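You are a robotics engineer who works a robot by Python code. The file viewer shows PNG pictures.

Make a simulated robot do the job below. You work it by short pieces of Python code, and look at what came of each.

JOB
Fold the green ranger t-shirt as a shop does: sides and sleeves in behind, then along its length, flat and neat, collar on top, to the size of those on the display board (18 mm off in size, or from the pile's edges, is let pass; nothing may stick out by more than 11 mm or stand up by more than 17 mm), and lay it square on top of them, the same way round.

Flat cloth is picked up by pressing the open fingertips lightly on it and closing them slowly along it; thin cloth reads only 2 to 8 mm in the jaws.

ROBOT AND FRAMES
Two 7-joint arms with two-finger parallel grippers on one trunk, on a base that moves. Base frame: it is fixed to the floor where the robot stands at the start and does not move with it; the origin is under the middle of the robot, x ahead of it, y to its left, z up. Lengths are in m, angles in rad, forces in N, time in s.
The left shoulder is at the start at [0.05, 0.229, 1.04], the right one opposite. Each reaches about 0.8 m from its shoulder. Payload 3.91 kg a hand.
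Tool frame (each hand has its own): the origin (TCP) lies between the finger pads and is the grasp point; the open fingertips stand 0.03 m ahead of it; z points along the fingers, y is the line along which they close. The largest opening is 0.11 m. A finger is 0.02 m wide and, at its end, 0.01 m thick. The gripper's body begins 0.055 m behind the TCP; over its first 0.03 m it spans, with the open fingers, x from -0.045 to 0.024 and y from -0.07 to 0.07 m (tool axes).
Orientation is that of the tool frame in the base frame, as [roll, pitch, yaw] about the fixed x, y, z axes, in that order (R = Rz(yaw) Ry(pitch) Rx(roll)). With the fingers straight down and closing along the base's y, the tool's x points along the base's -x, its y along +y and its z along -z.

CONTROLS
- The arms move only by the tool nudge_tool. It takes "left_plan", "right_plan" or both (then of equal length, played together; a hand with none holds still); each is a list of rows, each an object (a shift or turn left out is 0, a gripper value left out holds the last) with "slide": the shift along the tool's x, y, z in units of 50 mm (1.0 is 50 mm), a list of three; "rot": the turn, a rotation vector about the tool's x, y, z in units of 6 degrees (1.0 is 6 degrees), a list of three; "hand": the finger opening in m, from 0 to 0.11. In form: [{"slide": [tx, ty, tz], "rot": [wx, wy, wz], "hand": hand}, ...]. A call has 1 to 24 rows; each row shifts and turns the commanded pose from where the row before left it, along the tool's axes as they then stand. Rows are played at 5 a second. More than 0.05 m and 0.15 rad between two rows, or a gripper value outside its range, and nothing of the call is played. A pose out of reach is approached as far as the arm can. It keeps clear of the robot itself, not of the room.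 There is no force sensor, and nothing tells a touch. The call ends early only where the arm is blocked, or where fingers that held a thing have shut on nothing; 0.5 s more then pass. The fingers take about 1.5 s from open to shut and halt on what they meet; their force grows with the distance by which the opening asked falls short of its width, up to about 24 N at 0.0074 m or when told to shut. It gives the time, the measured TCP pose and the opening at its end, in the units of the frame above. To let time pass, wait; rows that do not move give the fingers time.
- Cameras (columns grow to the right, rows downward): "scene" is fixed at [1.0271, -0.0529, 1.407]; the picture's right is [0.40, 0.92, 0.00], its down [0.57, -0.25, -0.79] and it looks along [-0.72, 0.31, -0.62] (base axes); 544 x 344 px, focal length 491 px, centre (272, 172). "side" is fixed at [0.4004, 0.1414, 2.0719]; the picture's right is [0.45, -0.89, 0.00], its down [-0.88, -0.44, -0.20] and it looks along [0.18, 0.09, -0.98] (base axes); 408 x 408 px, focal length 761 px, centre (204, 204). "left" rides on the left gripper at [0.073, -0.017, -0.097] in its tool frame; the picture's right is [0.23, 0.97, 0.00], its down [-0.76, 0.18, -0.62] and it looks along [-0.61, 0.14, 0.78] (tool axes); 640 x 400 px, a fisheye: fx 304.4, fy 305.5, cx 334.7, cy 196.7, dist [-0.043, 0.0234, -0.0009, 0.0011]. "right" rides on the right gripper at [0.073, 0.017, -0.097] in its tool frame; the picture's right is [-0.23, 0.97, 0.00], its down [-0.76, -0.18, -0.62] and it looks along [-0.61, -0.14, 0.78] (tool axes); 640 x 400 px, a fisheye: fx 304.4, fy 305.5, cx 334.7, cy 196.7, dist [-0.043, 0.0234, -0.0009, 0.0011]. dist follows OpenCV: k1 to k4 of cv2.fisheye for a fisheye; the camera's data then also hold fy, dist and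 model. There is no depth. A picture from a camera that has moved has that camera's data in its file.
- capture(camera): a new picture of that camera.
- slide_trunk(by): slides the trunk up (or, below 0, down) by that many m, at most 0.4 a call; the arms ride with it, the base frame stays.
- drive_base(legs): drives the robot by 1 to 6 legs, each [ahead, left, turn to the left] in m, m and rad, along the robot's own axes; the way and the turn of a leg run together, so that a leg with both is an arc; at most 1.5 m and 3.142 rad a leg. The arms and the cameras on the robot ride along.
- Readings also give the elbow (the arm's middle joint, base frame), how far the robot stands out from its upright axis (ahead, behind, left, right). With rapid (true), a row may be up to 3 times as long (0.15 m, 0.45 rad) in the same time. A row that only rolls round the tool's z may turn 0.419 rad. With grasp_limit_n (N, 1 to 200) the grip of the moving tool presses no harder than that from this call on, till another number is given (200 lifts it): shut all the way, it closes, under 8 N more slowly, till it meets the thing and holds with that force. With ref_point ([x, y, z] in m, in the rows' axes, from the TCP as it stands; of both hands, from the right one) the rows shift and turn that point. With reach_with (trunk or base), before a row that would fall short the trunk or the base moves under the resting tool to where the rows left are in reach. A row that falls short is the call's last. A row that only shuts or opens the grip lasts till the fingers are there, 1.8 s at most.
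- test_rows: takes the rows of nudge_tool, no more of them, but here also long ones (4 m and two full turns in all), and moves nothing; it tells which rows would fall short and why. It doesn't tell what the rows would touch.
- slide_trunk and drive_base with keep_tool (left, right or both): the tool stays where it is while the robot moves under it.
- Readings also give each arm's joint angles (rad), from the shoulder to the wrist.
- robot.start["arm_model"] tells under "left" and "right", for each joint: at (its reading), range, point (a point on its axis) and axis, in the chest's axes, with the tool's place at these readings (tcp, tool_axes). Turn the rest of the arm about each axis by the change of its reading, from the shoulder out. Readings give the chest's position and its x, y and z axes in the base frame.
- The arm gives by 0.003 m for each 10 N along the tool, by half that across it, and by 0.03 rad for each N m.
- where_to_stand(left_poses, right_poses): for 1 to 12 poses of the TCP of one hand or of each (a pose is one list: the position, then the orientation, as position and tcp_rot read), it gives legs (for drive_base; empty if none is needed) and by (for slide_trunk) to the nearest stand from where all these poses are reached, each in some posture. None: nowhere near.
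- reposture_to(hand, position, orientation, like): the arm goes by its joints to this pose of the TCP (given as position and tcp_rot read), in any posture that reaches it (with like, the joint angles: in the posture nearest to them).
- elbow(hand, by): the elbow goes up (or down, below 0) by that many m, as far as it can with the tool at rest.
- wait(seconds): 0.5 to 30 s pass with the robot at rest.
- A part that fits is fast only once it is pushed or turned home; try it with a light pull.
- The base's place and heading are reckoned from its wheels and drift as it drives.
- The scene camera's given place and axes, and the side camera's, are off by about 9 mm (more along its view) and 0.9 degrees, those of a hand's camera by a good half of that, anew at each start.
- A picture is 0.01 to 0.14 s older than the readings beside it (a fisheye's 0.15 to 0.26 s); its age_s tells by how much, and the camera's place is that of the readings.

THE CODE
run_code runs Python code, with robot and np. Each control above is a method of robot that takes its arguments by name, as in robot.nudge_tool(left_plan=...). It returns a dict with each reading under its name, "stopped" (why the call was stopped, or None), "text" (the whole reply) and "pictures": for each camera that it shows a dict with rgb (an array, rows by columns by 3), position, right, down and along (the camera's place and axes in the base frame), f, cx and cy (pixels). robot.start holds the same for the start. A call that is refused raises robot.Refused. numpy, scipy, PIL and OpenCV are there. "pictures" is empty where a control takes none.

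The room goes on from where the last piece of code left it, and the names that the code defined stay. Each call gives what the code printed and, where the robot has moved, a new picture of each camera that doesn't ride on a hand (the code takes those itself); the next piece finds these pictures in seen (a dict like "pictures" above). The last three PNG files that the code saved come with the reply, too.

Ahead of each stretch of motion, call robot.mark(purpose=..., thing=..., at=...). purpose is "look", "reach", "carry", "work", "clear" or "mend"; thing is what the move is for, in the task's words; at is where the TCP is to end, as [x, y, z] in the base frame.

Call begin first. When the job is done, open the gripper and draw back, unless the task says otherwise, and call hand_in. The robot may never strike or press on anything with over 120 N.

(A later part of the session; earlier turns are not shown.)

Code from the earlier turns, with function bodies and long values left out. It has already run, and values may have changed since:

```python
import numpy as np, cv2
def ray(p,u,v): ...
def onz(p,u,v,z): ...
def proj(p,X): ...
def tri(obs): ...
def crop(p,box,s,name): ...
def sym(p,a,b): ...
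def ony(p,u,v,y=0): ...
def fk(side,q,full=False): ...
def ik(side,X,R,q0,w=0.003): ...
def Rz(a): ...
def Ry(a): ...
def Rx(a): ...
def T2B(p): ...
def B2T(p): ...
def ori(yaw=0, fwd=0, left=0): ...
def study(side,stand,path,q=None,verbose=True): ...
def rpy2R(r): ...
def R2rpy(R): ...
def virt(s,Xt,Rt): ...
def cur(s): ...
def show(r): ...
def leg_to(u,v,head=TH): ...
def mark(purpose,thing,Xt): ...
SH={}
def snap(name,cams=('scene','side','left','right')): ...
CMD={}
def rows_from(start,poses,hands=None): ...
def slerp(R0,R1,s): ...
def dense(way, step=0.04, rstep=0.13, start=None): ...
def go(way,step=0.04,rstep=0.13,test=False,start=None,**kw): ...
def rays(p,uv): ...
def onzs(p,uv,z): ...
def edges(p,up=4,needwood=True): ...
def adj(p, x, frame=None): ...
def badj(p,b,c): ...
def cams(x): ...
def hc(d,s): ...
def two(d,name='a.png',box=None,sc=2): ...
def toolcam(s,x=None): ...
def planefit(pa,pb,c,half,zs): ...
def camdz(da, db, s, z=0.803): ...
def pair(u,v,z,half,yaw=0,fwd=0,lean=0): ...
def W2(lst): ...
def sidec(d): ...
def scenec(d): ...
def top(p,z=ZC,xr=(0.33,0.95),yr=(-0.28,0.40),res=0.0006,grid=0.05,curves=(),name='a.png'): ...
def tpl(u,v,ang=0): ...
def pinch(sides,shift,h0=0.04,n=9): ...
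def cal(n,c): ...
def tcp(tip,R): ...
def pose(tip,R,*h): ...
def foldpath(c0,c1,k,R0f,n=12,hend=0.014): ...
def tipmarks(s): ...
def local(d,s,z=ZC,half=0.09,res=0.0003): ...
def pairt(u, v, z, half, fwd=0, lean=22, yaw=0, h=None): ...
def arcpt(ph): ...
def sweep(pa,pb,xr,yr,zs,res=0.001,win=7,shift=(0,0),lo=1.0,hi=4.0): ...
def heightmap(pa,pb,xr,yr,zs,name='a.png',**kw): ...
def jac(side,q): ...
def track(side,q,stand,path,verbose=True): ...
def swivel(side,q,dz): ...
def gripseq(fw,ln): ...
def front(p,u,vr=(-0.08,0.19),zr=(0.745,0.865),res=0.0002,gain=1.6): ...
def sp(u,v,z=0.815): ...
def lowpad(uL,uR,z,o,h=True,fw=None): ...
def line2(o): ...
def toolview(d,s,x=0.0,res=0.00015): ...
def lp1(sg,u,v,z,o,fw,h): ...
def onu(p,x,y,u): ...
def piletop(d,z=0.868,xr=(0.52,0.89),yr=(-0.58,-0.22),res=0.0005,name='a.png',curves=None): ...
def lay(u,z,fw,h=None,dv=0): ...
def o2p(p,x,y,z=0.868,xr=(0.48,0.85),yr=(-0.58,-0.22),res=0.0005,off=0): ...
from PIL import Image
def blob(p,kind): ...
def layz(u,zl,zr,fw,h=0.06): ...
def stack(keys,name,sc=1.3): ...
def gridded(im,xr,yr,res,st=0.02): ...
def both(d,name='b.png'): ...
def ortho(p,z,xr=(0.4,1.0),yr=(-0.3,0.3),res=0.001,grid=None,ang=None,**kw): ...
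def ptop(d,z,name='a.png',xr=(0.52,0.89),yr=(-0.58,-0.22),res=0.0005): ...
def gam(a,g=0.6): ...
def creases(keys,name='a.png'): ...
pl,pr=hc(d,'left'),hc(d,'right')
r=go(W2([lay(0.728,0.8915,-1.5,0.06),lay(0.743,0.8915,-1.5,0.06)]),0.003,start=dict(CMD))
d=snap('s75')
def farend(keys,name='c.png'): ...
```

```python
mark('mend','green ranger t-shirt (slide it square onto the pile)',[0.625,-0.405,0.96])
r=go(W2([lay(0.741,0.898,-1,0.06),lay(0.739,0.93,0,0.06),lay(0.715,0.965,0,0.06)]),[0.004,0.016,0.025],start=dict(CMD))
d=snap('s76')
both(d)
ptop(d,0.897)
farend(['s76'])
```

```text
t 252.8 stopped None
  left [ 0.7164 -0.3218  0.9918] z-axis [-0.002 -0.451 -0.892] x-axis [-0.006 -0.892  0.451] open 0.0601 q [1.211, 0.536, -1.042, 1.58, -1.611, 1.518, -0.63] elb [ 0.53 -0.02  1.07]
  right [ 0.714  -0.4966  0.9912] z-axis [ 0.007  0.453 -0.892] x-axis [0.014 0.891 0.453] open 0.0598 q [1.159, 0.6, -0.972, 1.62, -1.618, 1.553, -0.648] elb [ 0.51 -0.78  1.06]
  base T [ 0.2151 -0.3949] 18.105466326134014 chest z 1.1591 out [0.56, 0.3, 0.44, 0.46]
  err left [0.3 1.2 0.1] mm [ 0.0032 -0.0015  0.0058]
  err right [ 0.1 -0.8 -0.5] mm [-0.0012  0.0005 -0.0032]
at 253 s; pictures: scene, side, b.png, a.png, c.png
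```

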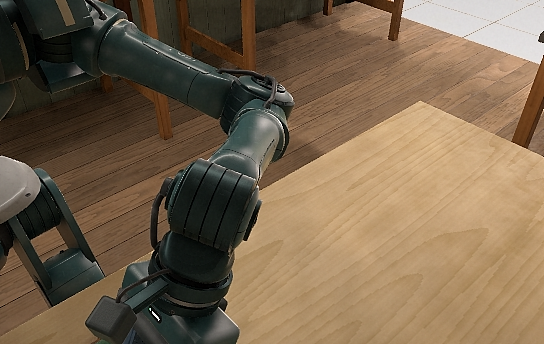

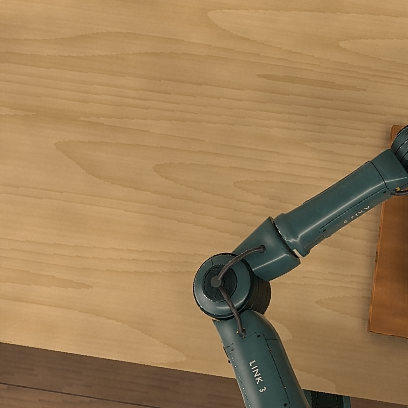

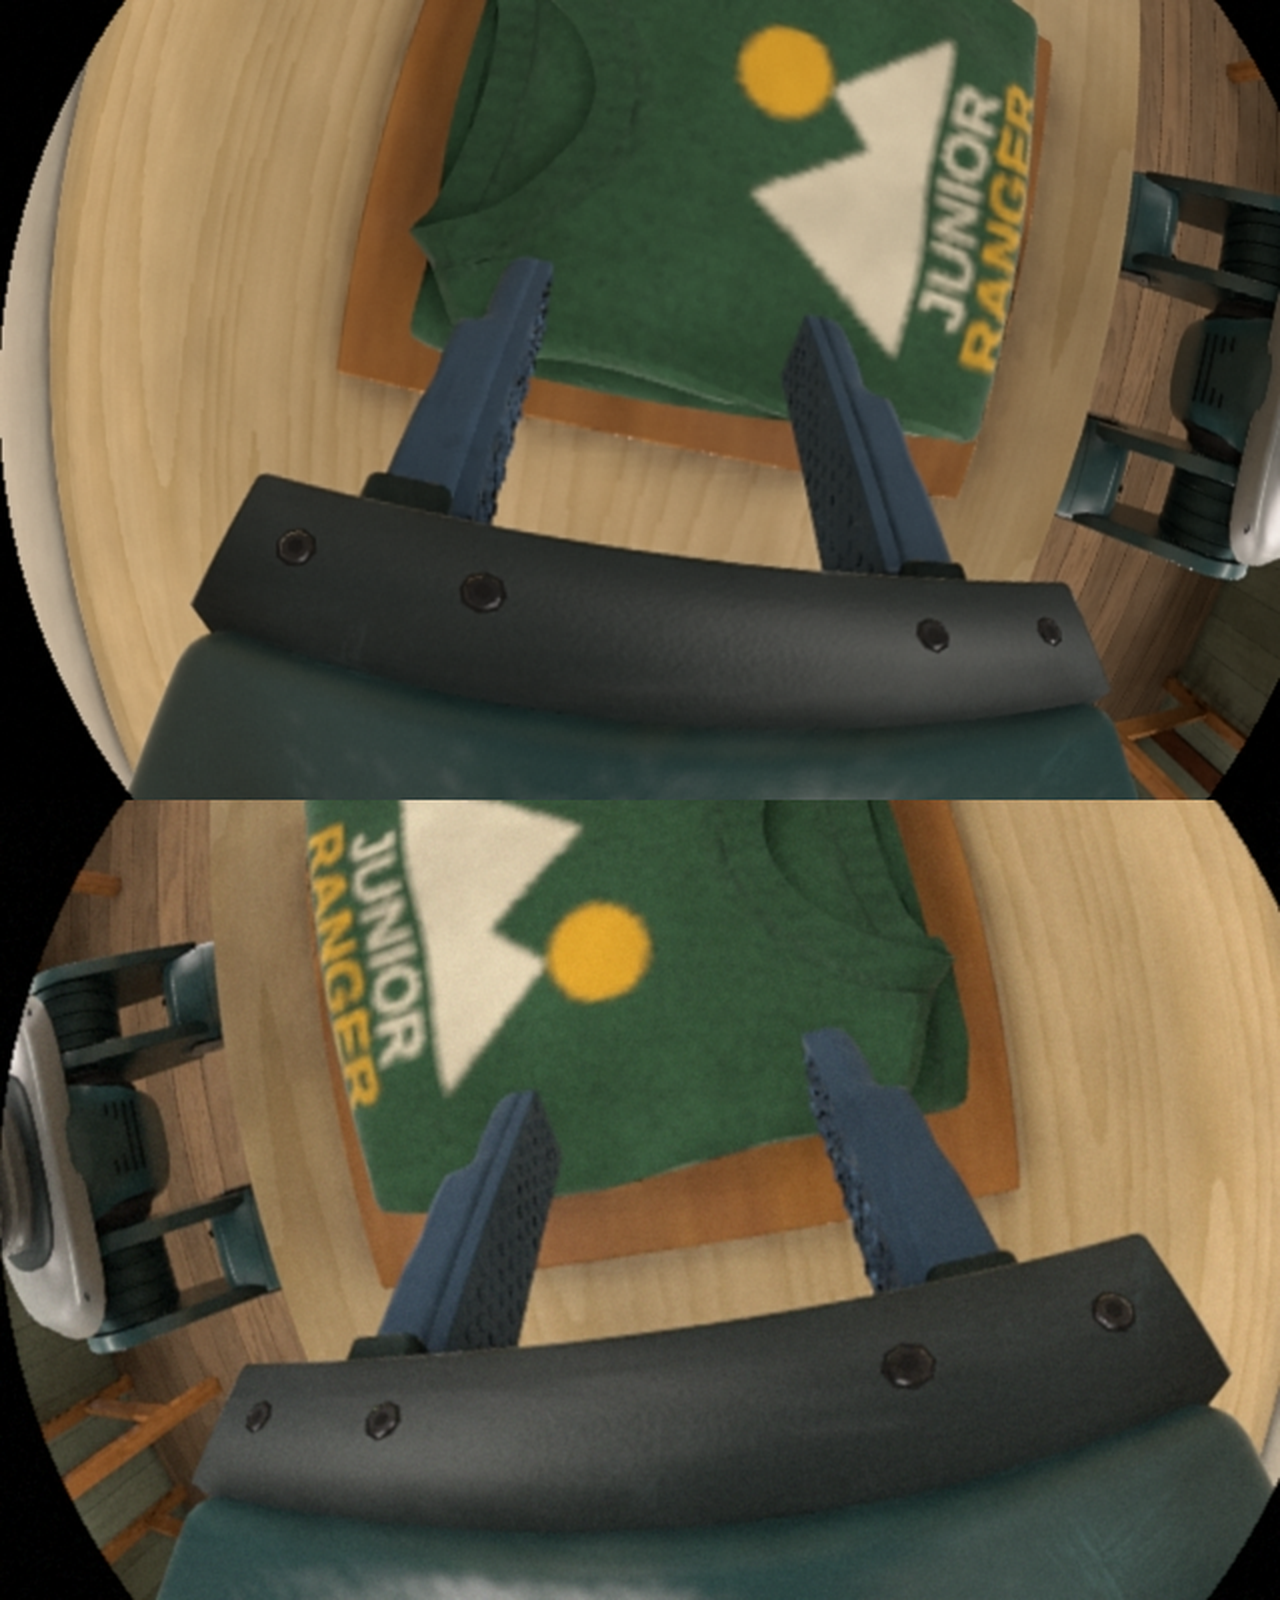

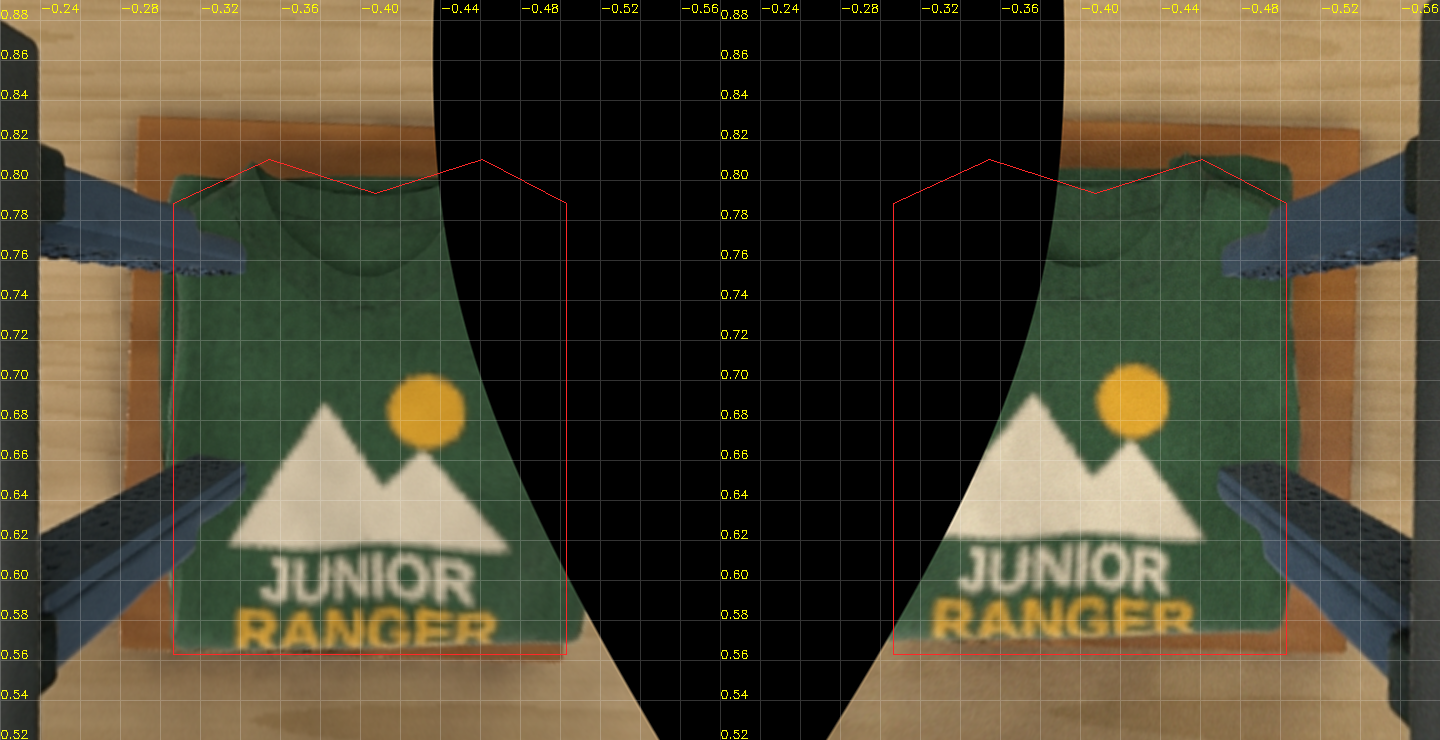

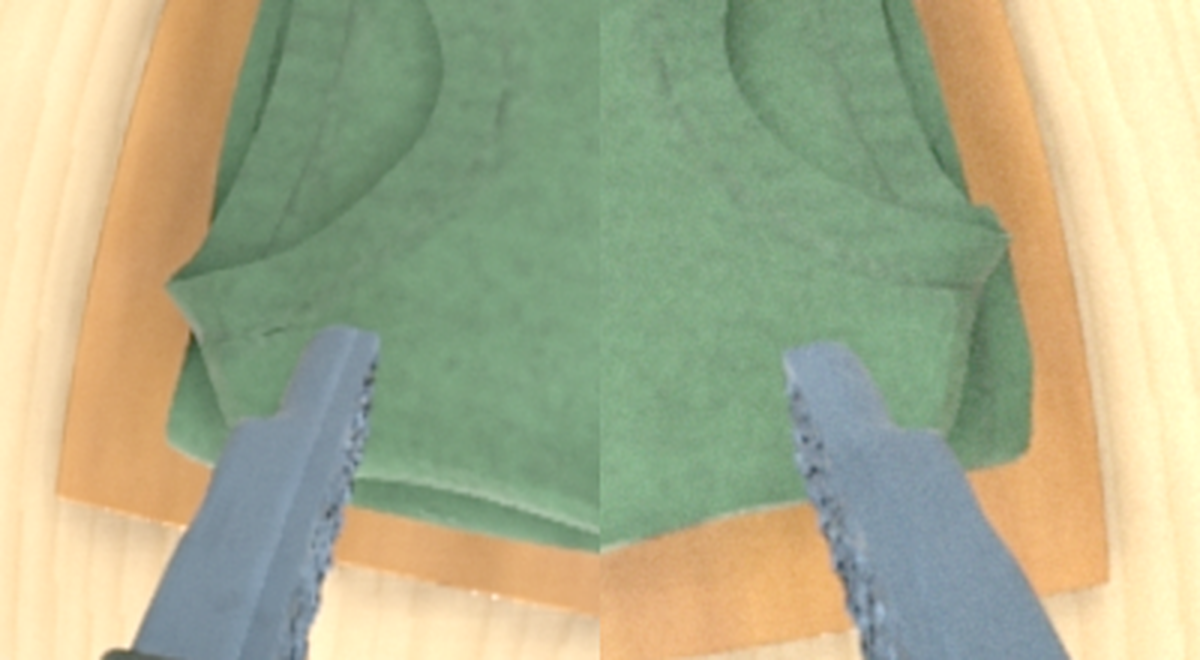

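```python
def lay2(ul,ur,z,fw,h=0.06,half=0.069,vc=-0.405):
    a=pairt(ul,vc,z,half,fw,27,-0.7,h); b=pairt(ur,vc,z,half,fw,27,-0.7,h)
    return (a[0],b[1])
w=lay2(0.624,0.626,0.925,-1)
print([np.round(x[0],4) for x in w],[np.round(x[0],4) for x in lay(0.625,0.925,-1,0.06)])
way=W2([lay2(0.66,0.66,0.948,-1),w])
r=go(way,0.025,test=True)
if 'every row' in r['text']:
    r=go(way,[0.03,0.022])
    d=snap('s77')
    both(d)
    ptop(d,0.897,xr=(0.53,0.70),yr=(-0.53,-0.28),res=0.0003)
```

```text
[array([ 0.6255, -0.3224,  0.9517]), array([ 0.6255, -0.4876,  0.9517])] [array([ 0.6265, -0.3219,  0.9517]), array([ 0.6244, -0.4947,  0.9517])]
5 rows; every row is in reach
t 254.1 stopped None
  left [ 0.6258 -0.3227  0.9519] z-axis [-0.019 -0.455 -0.89 ] x-axis [-0.006 -0.89   0.456] open 0.0601 q [1.054, 0.686, -1.068, 1.958, -1.67, 1.433, -0.44] elb [0.49 0.02 1.04]
  right [ 0.6252 -0.4869  0.9516] z-axis [-0.008  0.457 -0.889] x-axis [0.014 0.889 0.457] open 0.0598 q [0.997, 0.735, -0.997, 1.983, -1.674, 1.456, -0.461] elb [ 0.47 -0.82  1.04]
  base T [ 0.2151 -0.3949] 18.105466326134014 chest z 1.1592 out [0.47, 0.3, 0.48, 0.5]
  err left [ 0.3 -0.3  0.2] mm [-0.0019 -0.0035 -0.002 ]
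  err right [-0.3  0.7 -0.1] mm [ 0.0038 -0.0036  0.0036]
at 254 s; pictures: scene, side, b.png, a.png
```

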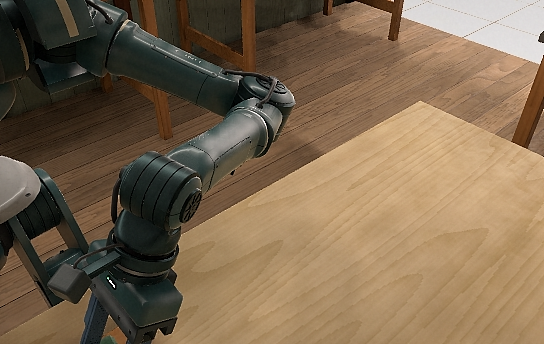

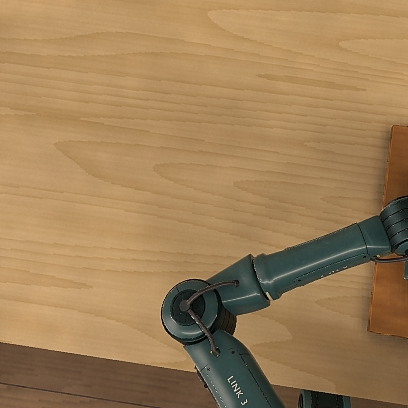

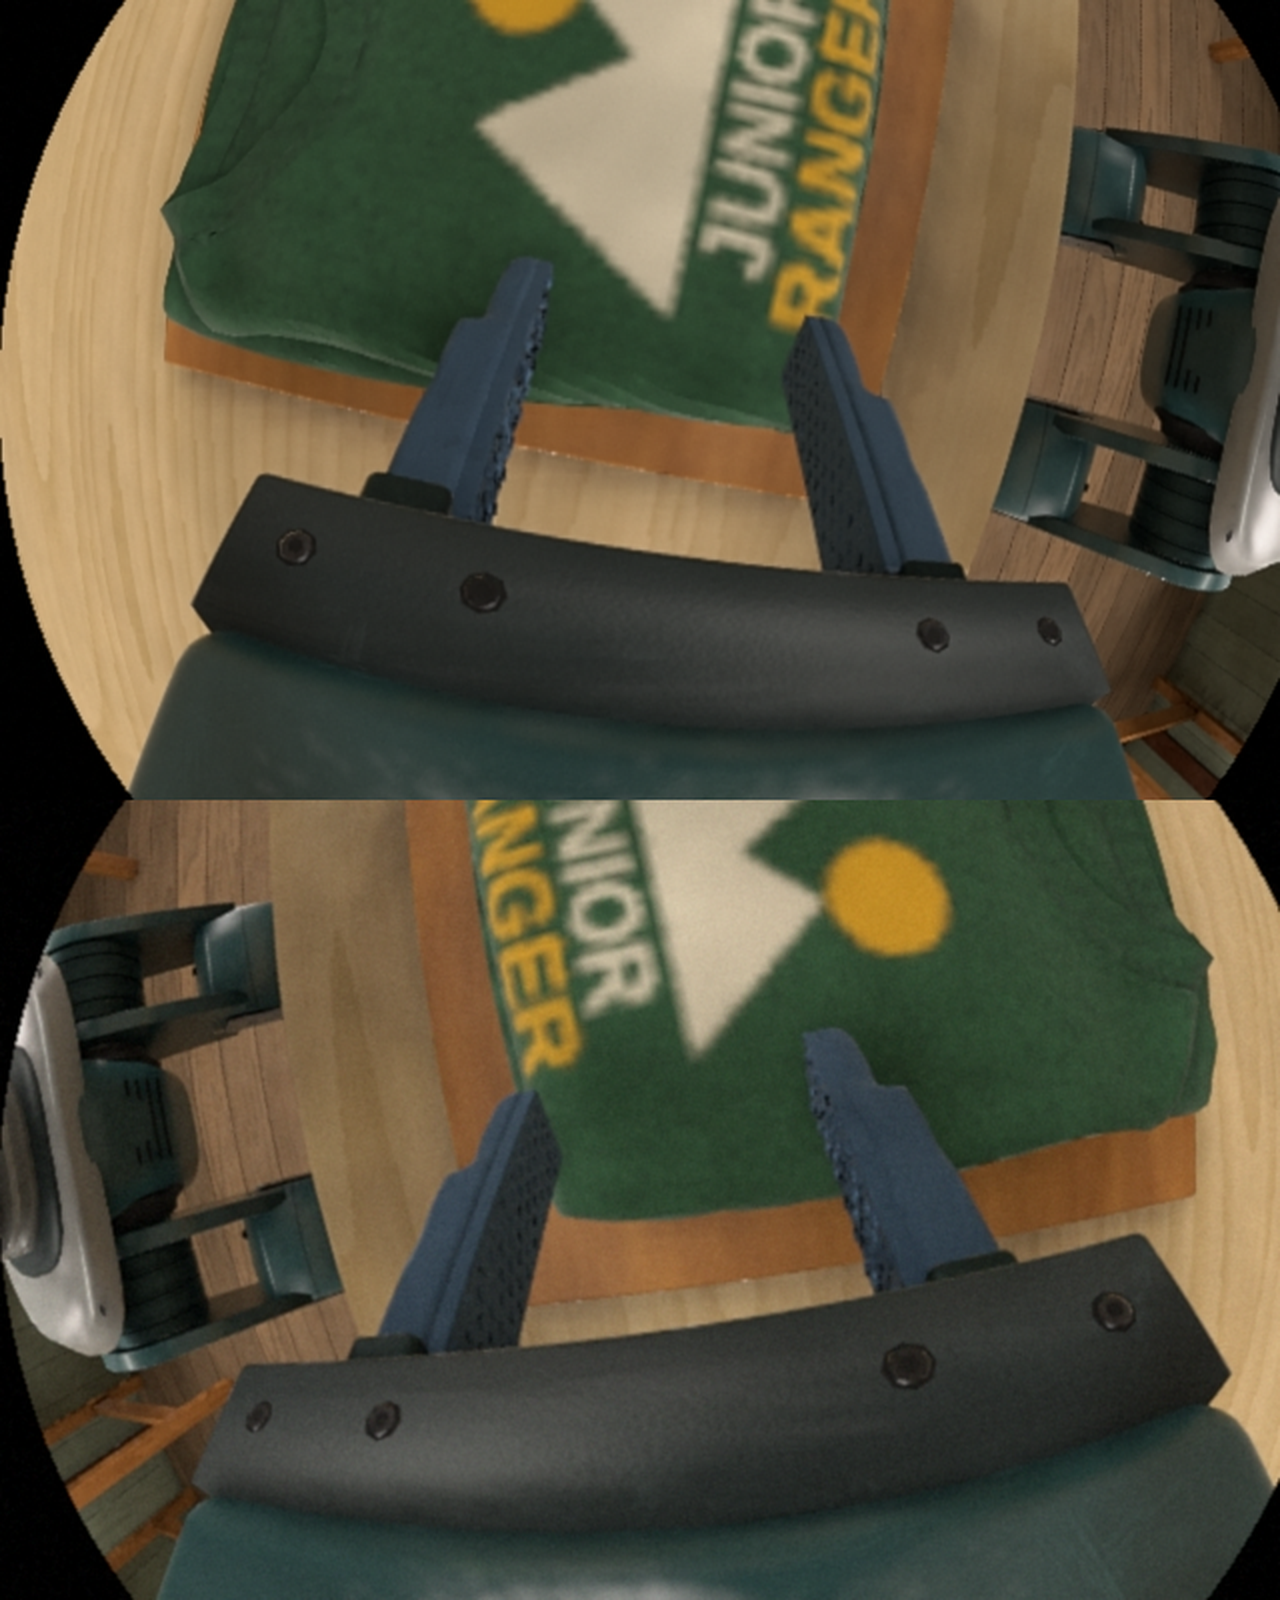

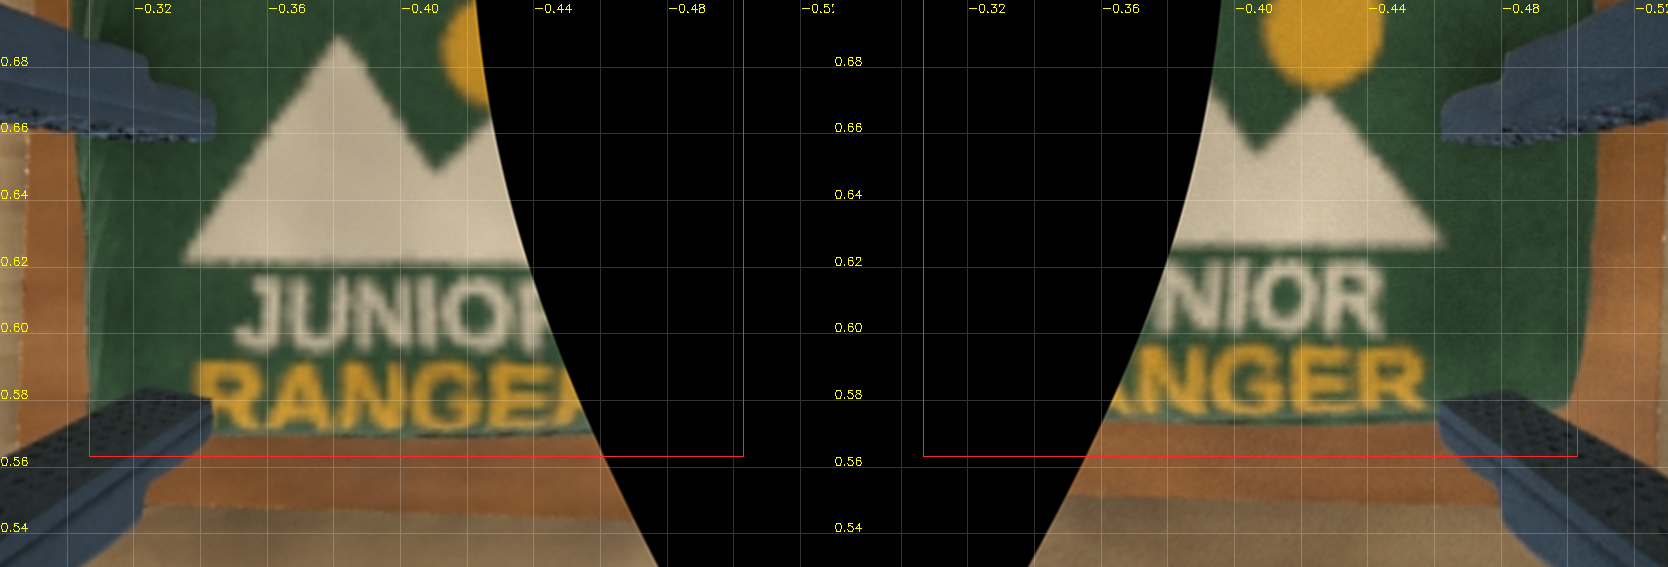

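```python
mark('mend','green ranger t-shirt (slide it square onto the pile)',[0.606,-0.405,0.918])
r=go(W2([lay2(0.6205,0.625,0.908,2),lay2(0.6205,0.625,0.889,2)]),[0.01,0.004])
print(r['chest axes'][0][2])
d=snap('s78')
both(d)
ptop(d,0.893,xr=(0.53,0.70),yr=(-0.53,-0.28),res=0.0003)
creases(['s71','s78'],'c.png')
```

```text
t 255.9 stopped None
  left [ 0.6195 -0.3224  0.9194] z-axis [ 0.019 -0.458 -0.889] x-axis [-0.025 -0.889  0.457] open 0.0598 q [0.984, 0.709, -1.105, 1.986, -1.768, 1.351, -0.461] elb [0.47 0.02 1.03]
  right [ 0.623  -0.4876  0.9193] z-axis [ 0.036  0.453 -0.891] x-axis [-0.     0.891  0.454] open 0.0598 q [0.927, 0.756, -1.031, 2.002, -1.777, 1.374, -0.483] elb [ 0.46 -0.82  1.02]
  base T [ 0.215  -0.3948] 18.105466326134014 chest z 1.1595 out [0.46, 0.3, 0.49, 0.5]
  err left [-1.1 -0.   3.7] mm [-0.0039  0.0069 -0.0016]
  err right [-0.1  0.   3.6] mm [ 0.0001  0.0023 -0.0041]
0.0011
at 256 s; pictures: scene, side, b.png, a.png, c.png
```

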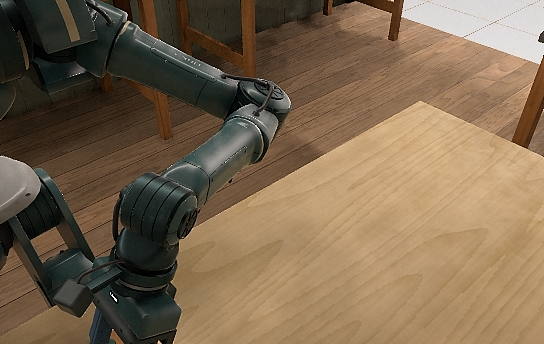

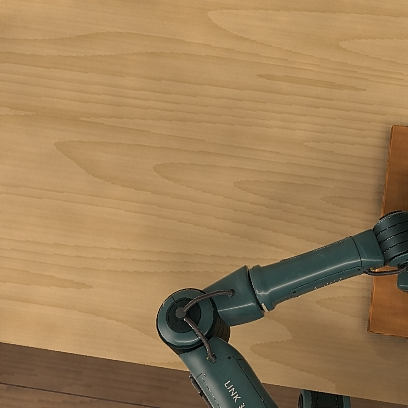

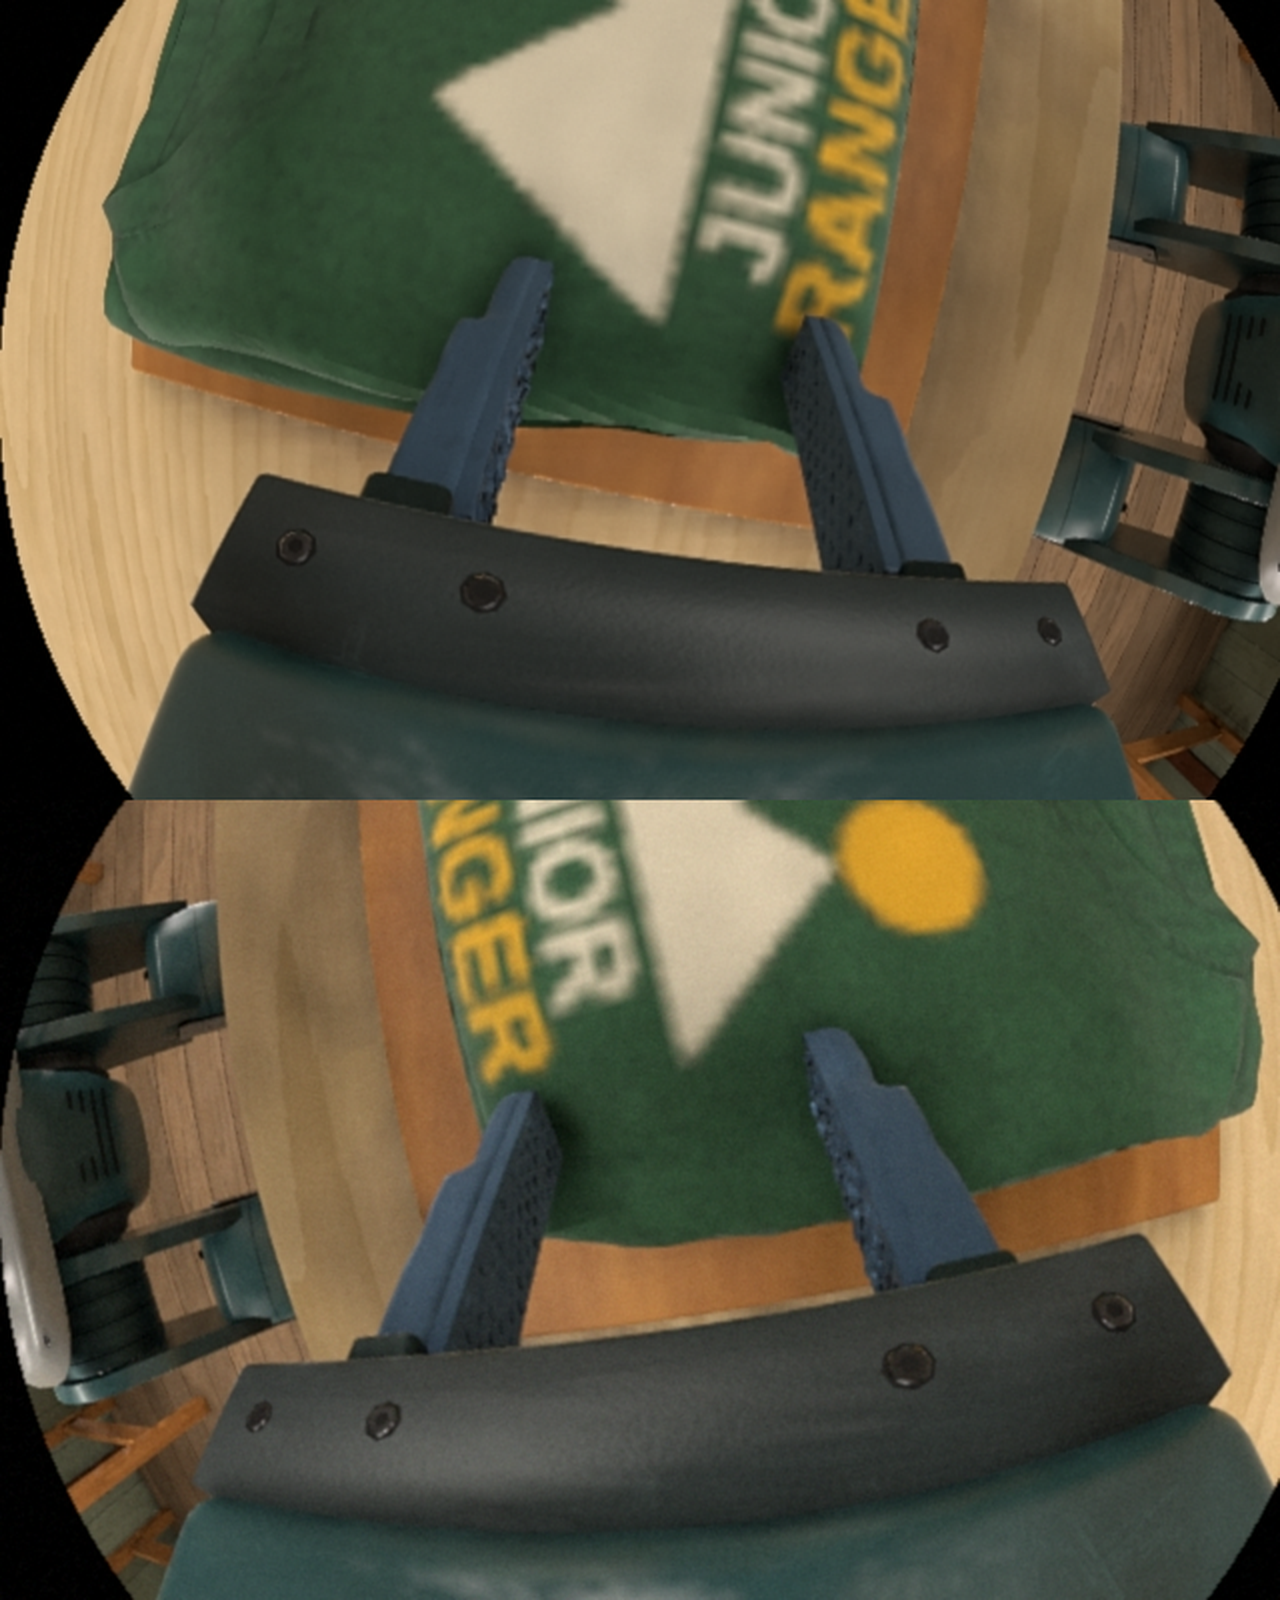

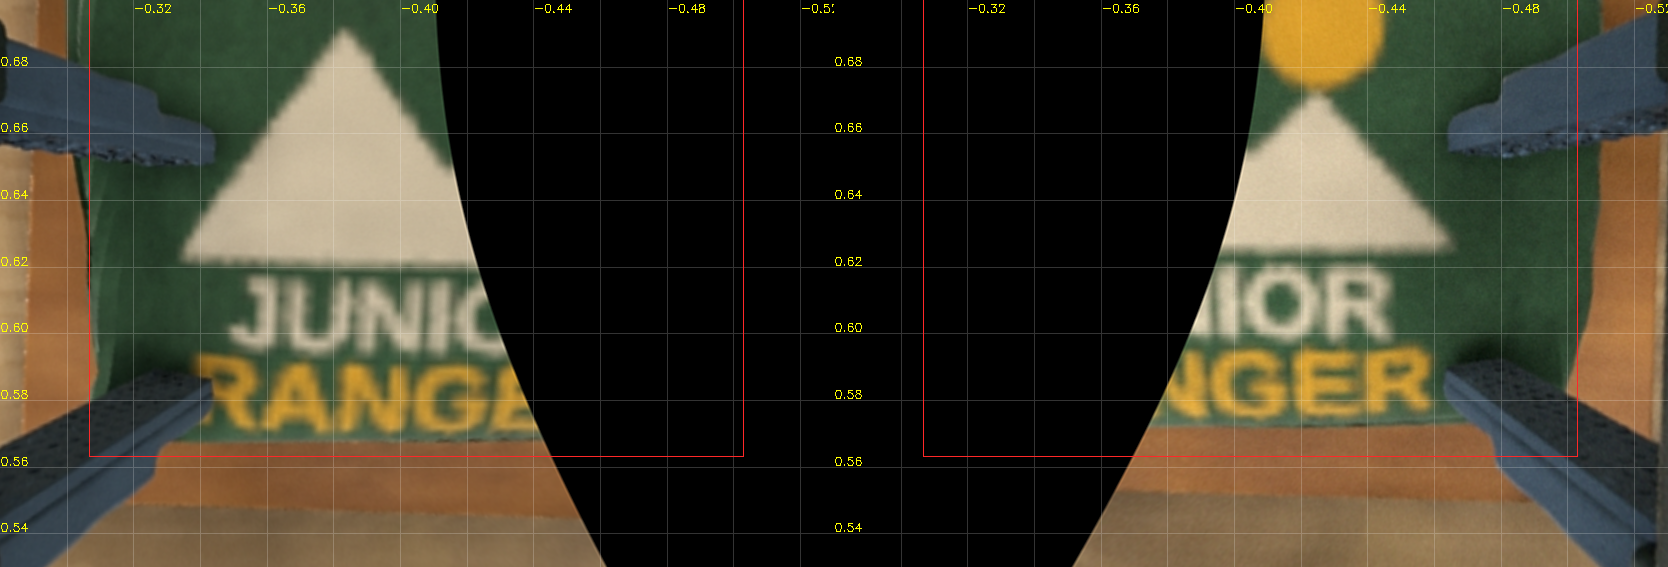

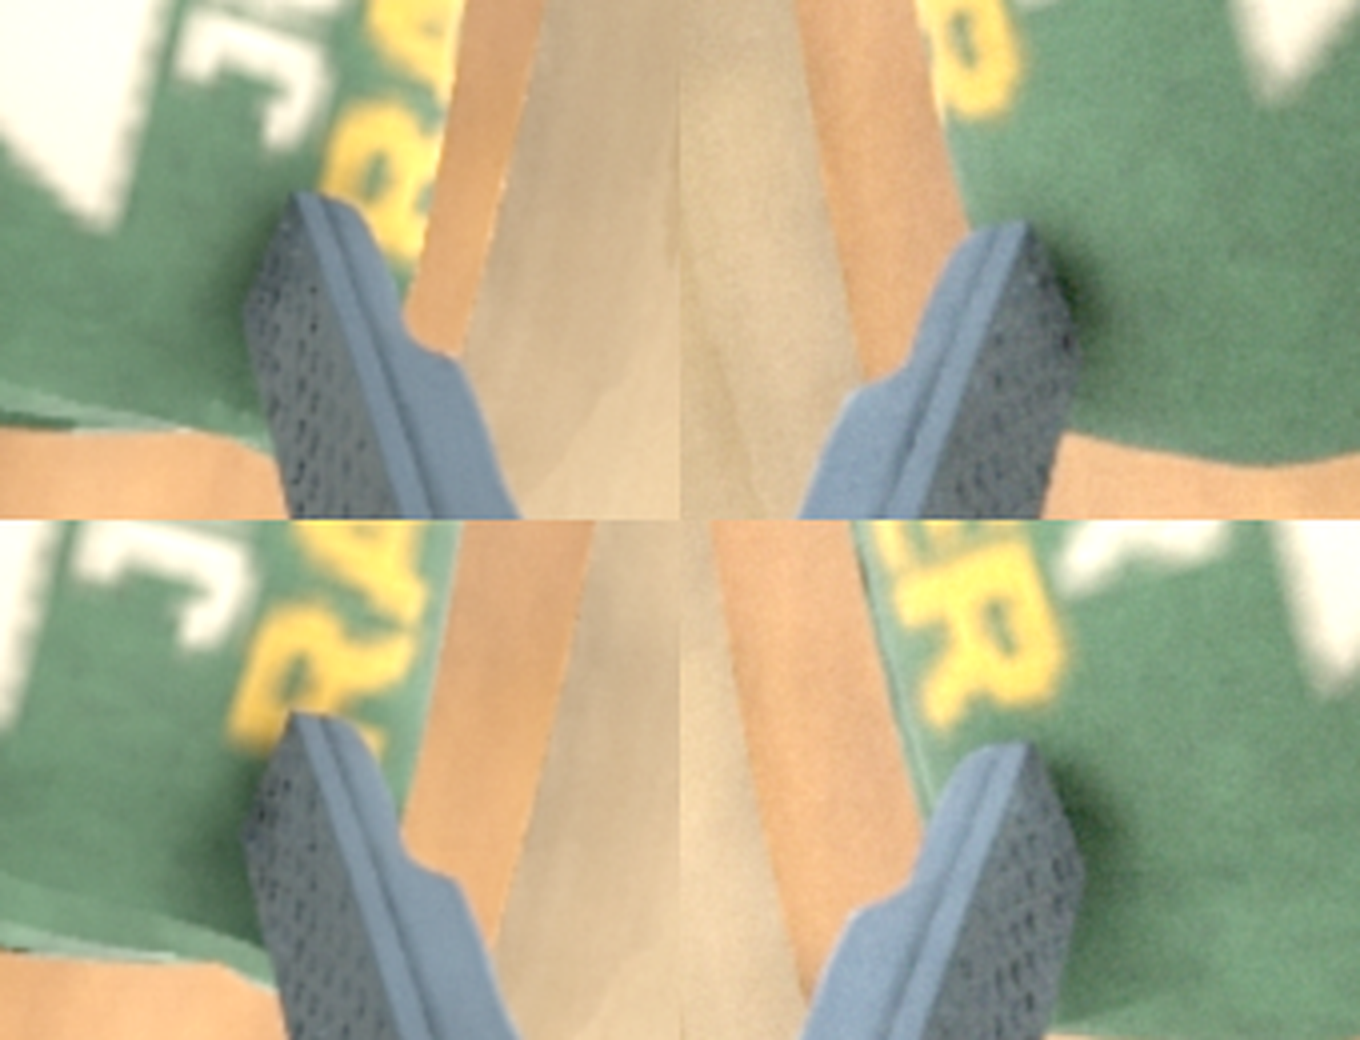

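```python
r=go(W2([lay2(0.6205,0.625,0.888,2),lay2(0.602,0.603,0.888,2)]),0.003,start=dict(CMD))
print(r['chest axes'][0][2])
d=snap('s79')
both(d)
ptop(d,0.890)
creases(['s78','s79'],'c.png')
```

```text
t 258.2 stopped None
  left [ 0.6028 -0.3223  0.9182] z-axis [ 0.023 -0.458 -0.889] x-axis [-0.027 -0.889  0.457] open 0.0601 q [0.965, 0.733, -1.108, 2.058, -1.792, 1.344, -0.415] elb [0.47 0.03 1.03]
  right [ 0.6026 -0.4881  0.9171] z-axis [ 0.043  0.452 -0.891] x-axis [-0.     0.892  0.452] open 0.0601 q [0.901, 0.787, -1.035, 2.087, -1.805, 1.363, -0.431] elb [ 0.45 -0.83  1.02]
  base T [ 0.2151 -0.3949] 18.105466326134014 chest z 1.1589 out [0.45, 0.3, 0.49, 0.51]
  err left [0.7 0.1 3.5] mm [-0.004   0.0024 -0.0013]
  err right [ 1.5 -0.5  2.4] mm [-0.0019 -0.0039 -0.0073]
0.0003
at 259 s; pictures: scene, side, b.png, a.png, c.png
```

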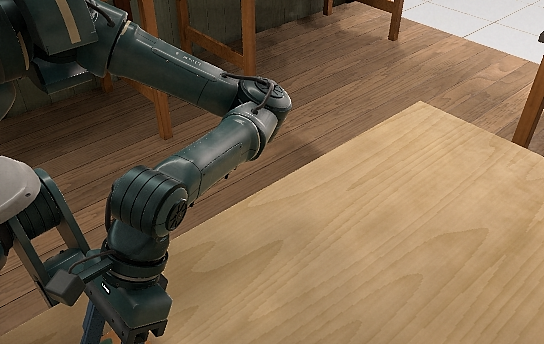

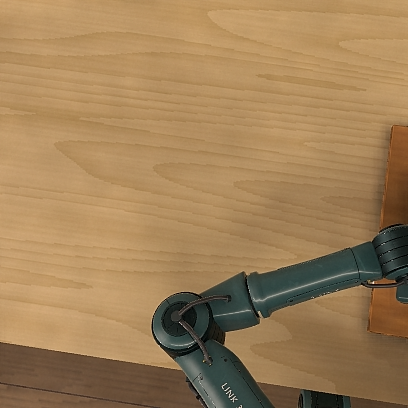

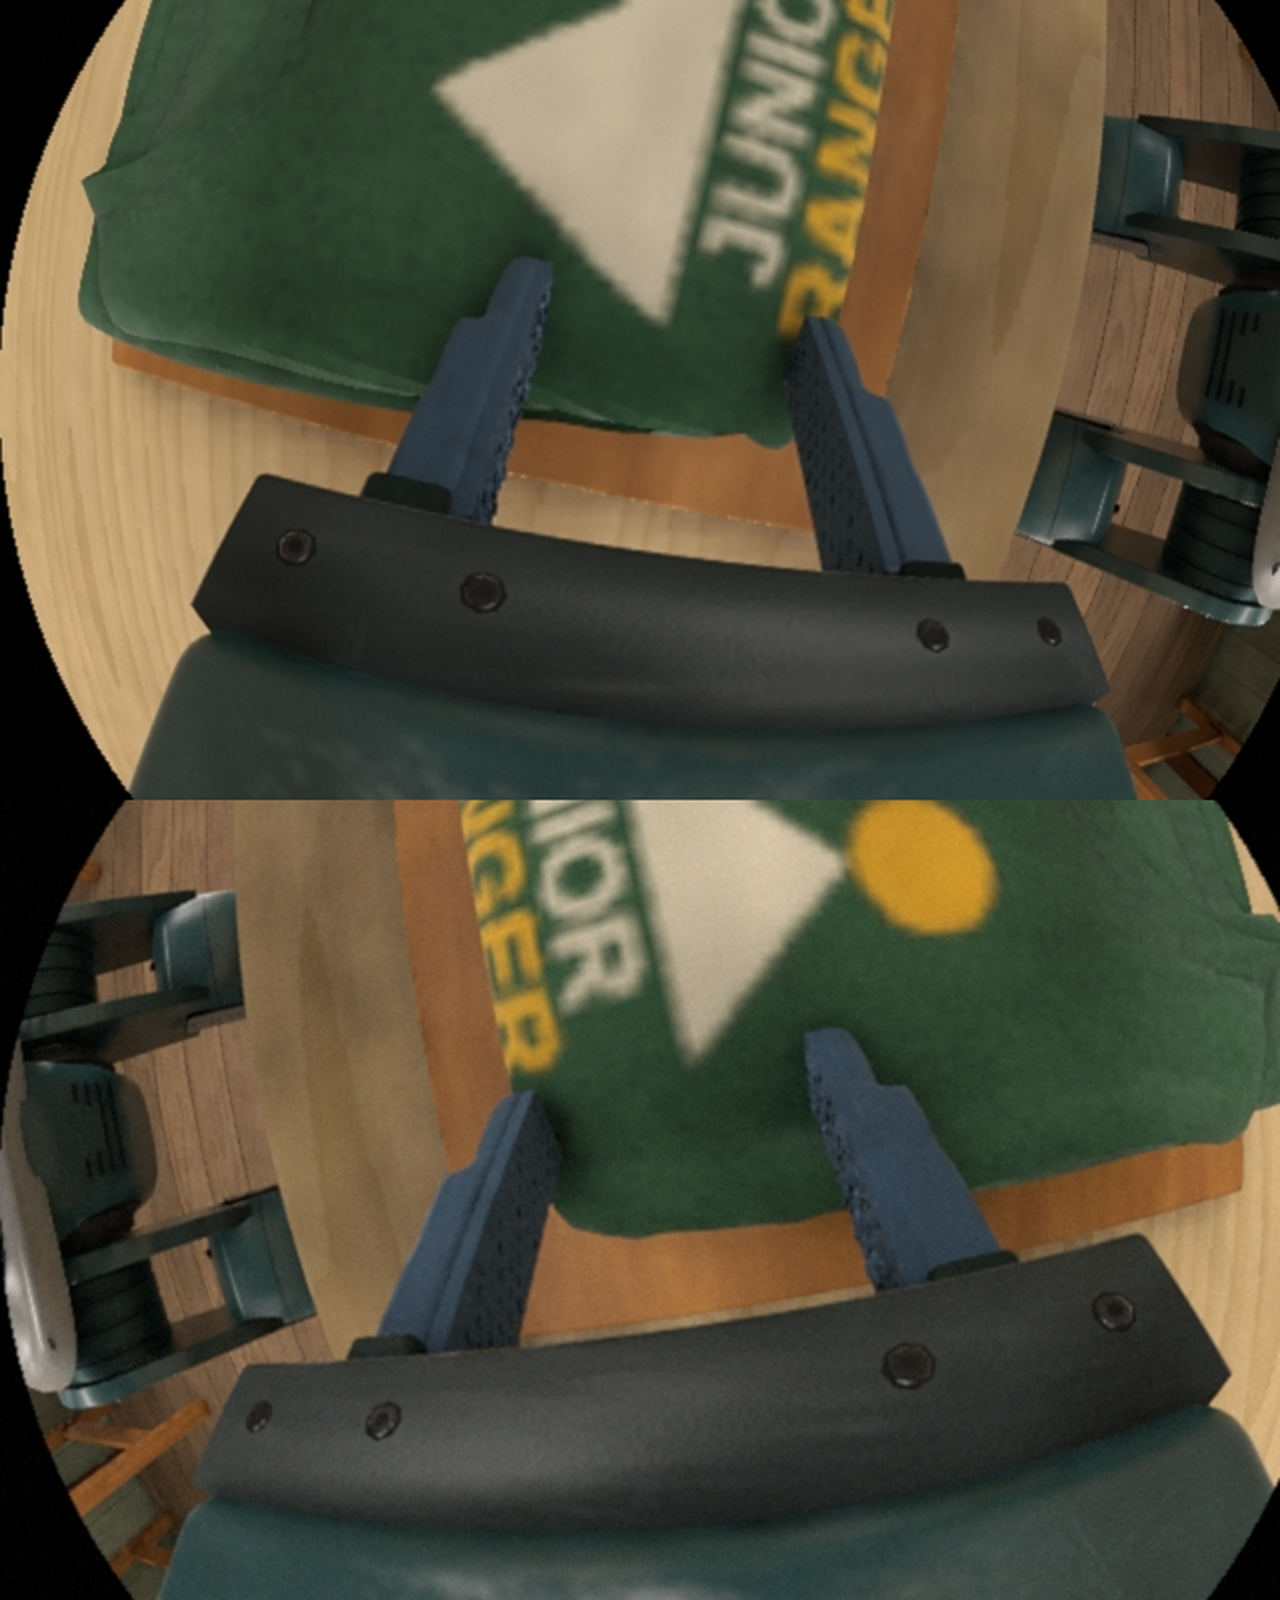

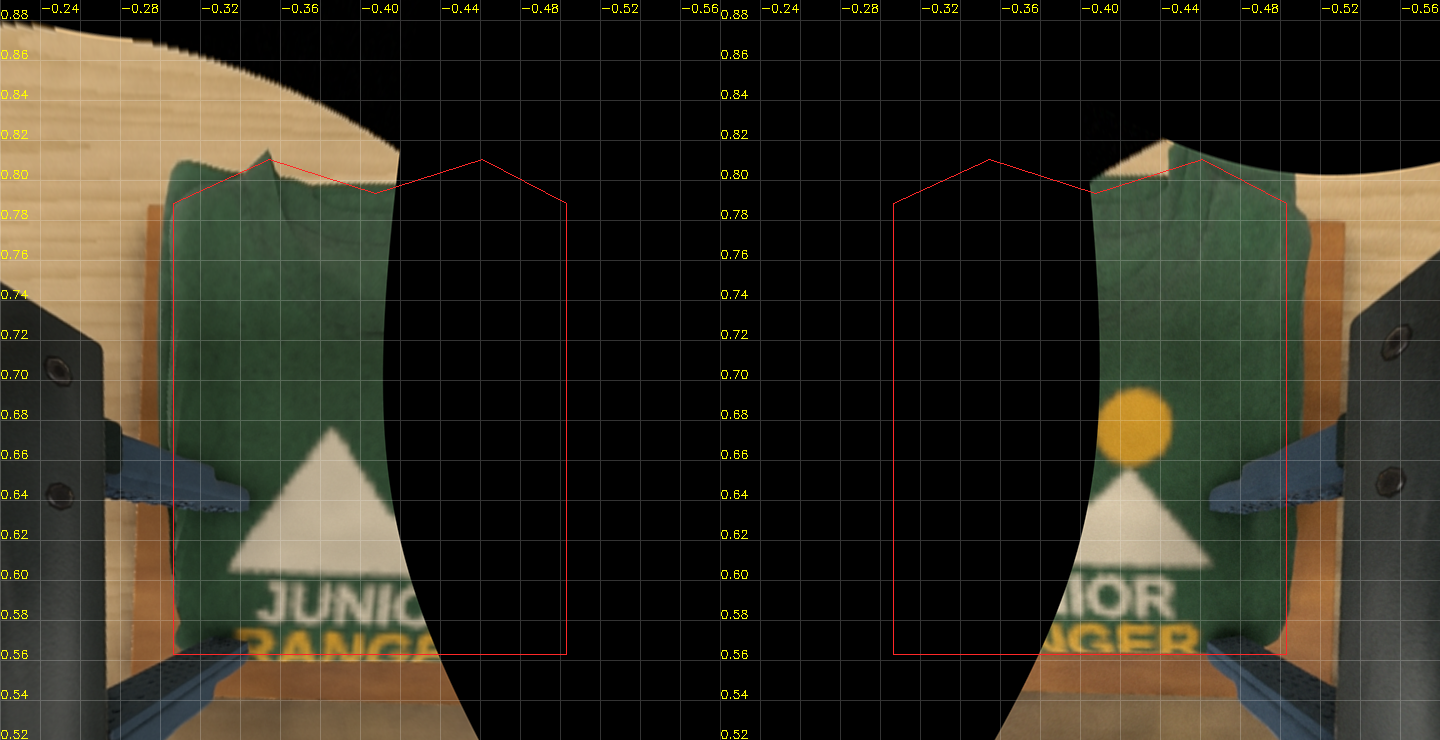

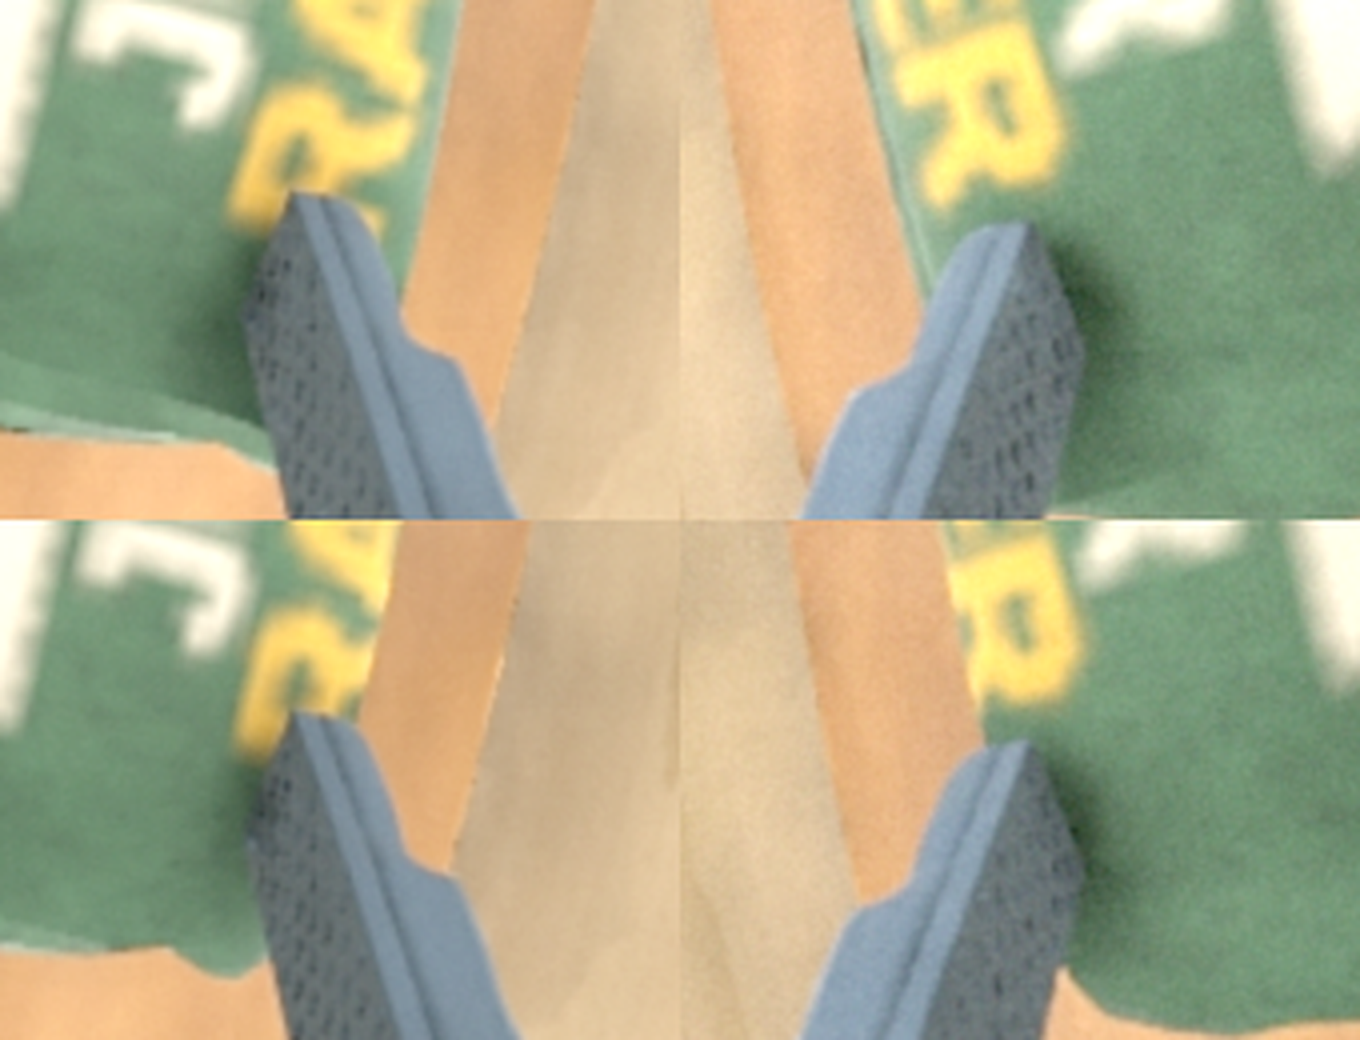

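```python
mark('mend','green ranger t-shirt (slide its lower half square onto the pile)',[0.612,-0.405,0.918])
way=W2([lay2(0.601,0.602,0.898,2),lay2(0.603,0.604,0.922,1),lay2(0.638,0.639,0.922,-1),lay2(0.641,0.642,0.903,-1),lay2(0.641,0.642,0.8885,-1),lay2(0.609,0.610,0.8885,-1)])
r=go(way,[0.005,0.013,0.02,0.01,0.005,0.0033],start=dict(CMD))
print(r['chest axes'][0][2])
d=snap('s80')
both(d)
ptop(d,0.890,xr=(0.50,0.87))
```

```text
t 263.5 stopped None
  left [ 0.6126 -0.3224  0.9189] z-axis [-0.02  -0.462 -0.887] x-axis [-0.003 -0.887  0.462] open 0.0601 q [0.976, 0.71, -1.098, 1.988, -1.735, 1.367, -0.449] elb [0.47 0.02 1.03]
  right [ 0.6126 -0.489   0.9184] z-axis [-0.001  0.454 -0.891] x-axis [0.018 0.891 0.454] open 0.0601 q [0.92, 0.763, -1.028, 2.018, -1.745, 1.391, -0.464] elb [ 0.46 -0.83  1.02]
  base T [ 0.2151 -0.3949] 18.105466326134014 chest z 1.159 out [0.46, 0.3, 0.49, 0.5]
  err left [2.1 0.  3.7] mm [-0.0088 -0.0009  0.0007]
  err right [ 3.1 -1.4  3.2] mm [-0.0003 -0.008  -0.0037]
0.0001
at 265 s; pictures: scene, side, b.png, a.png
```

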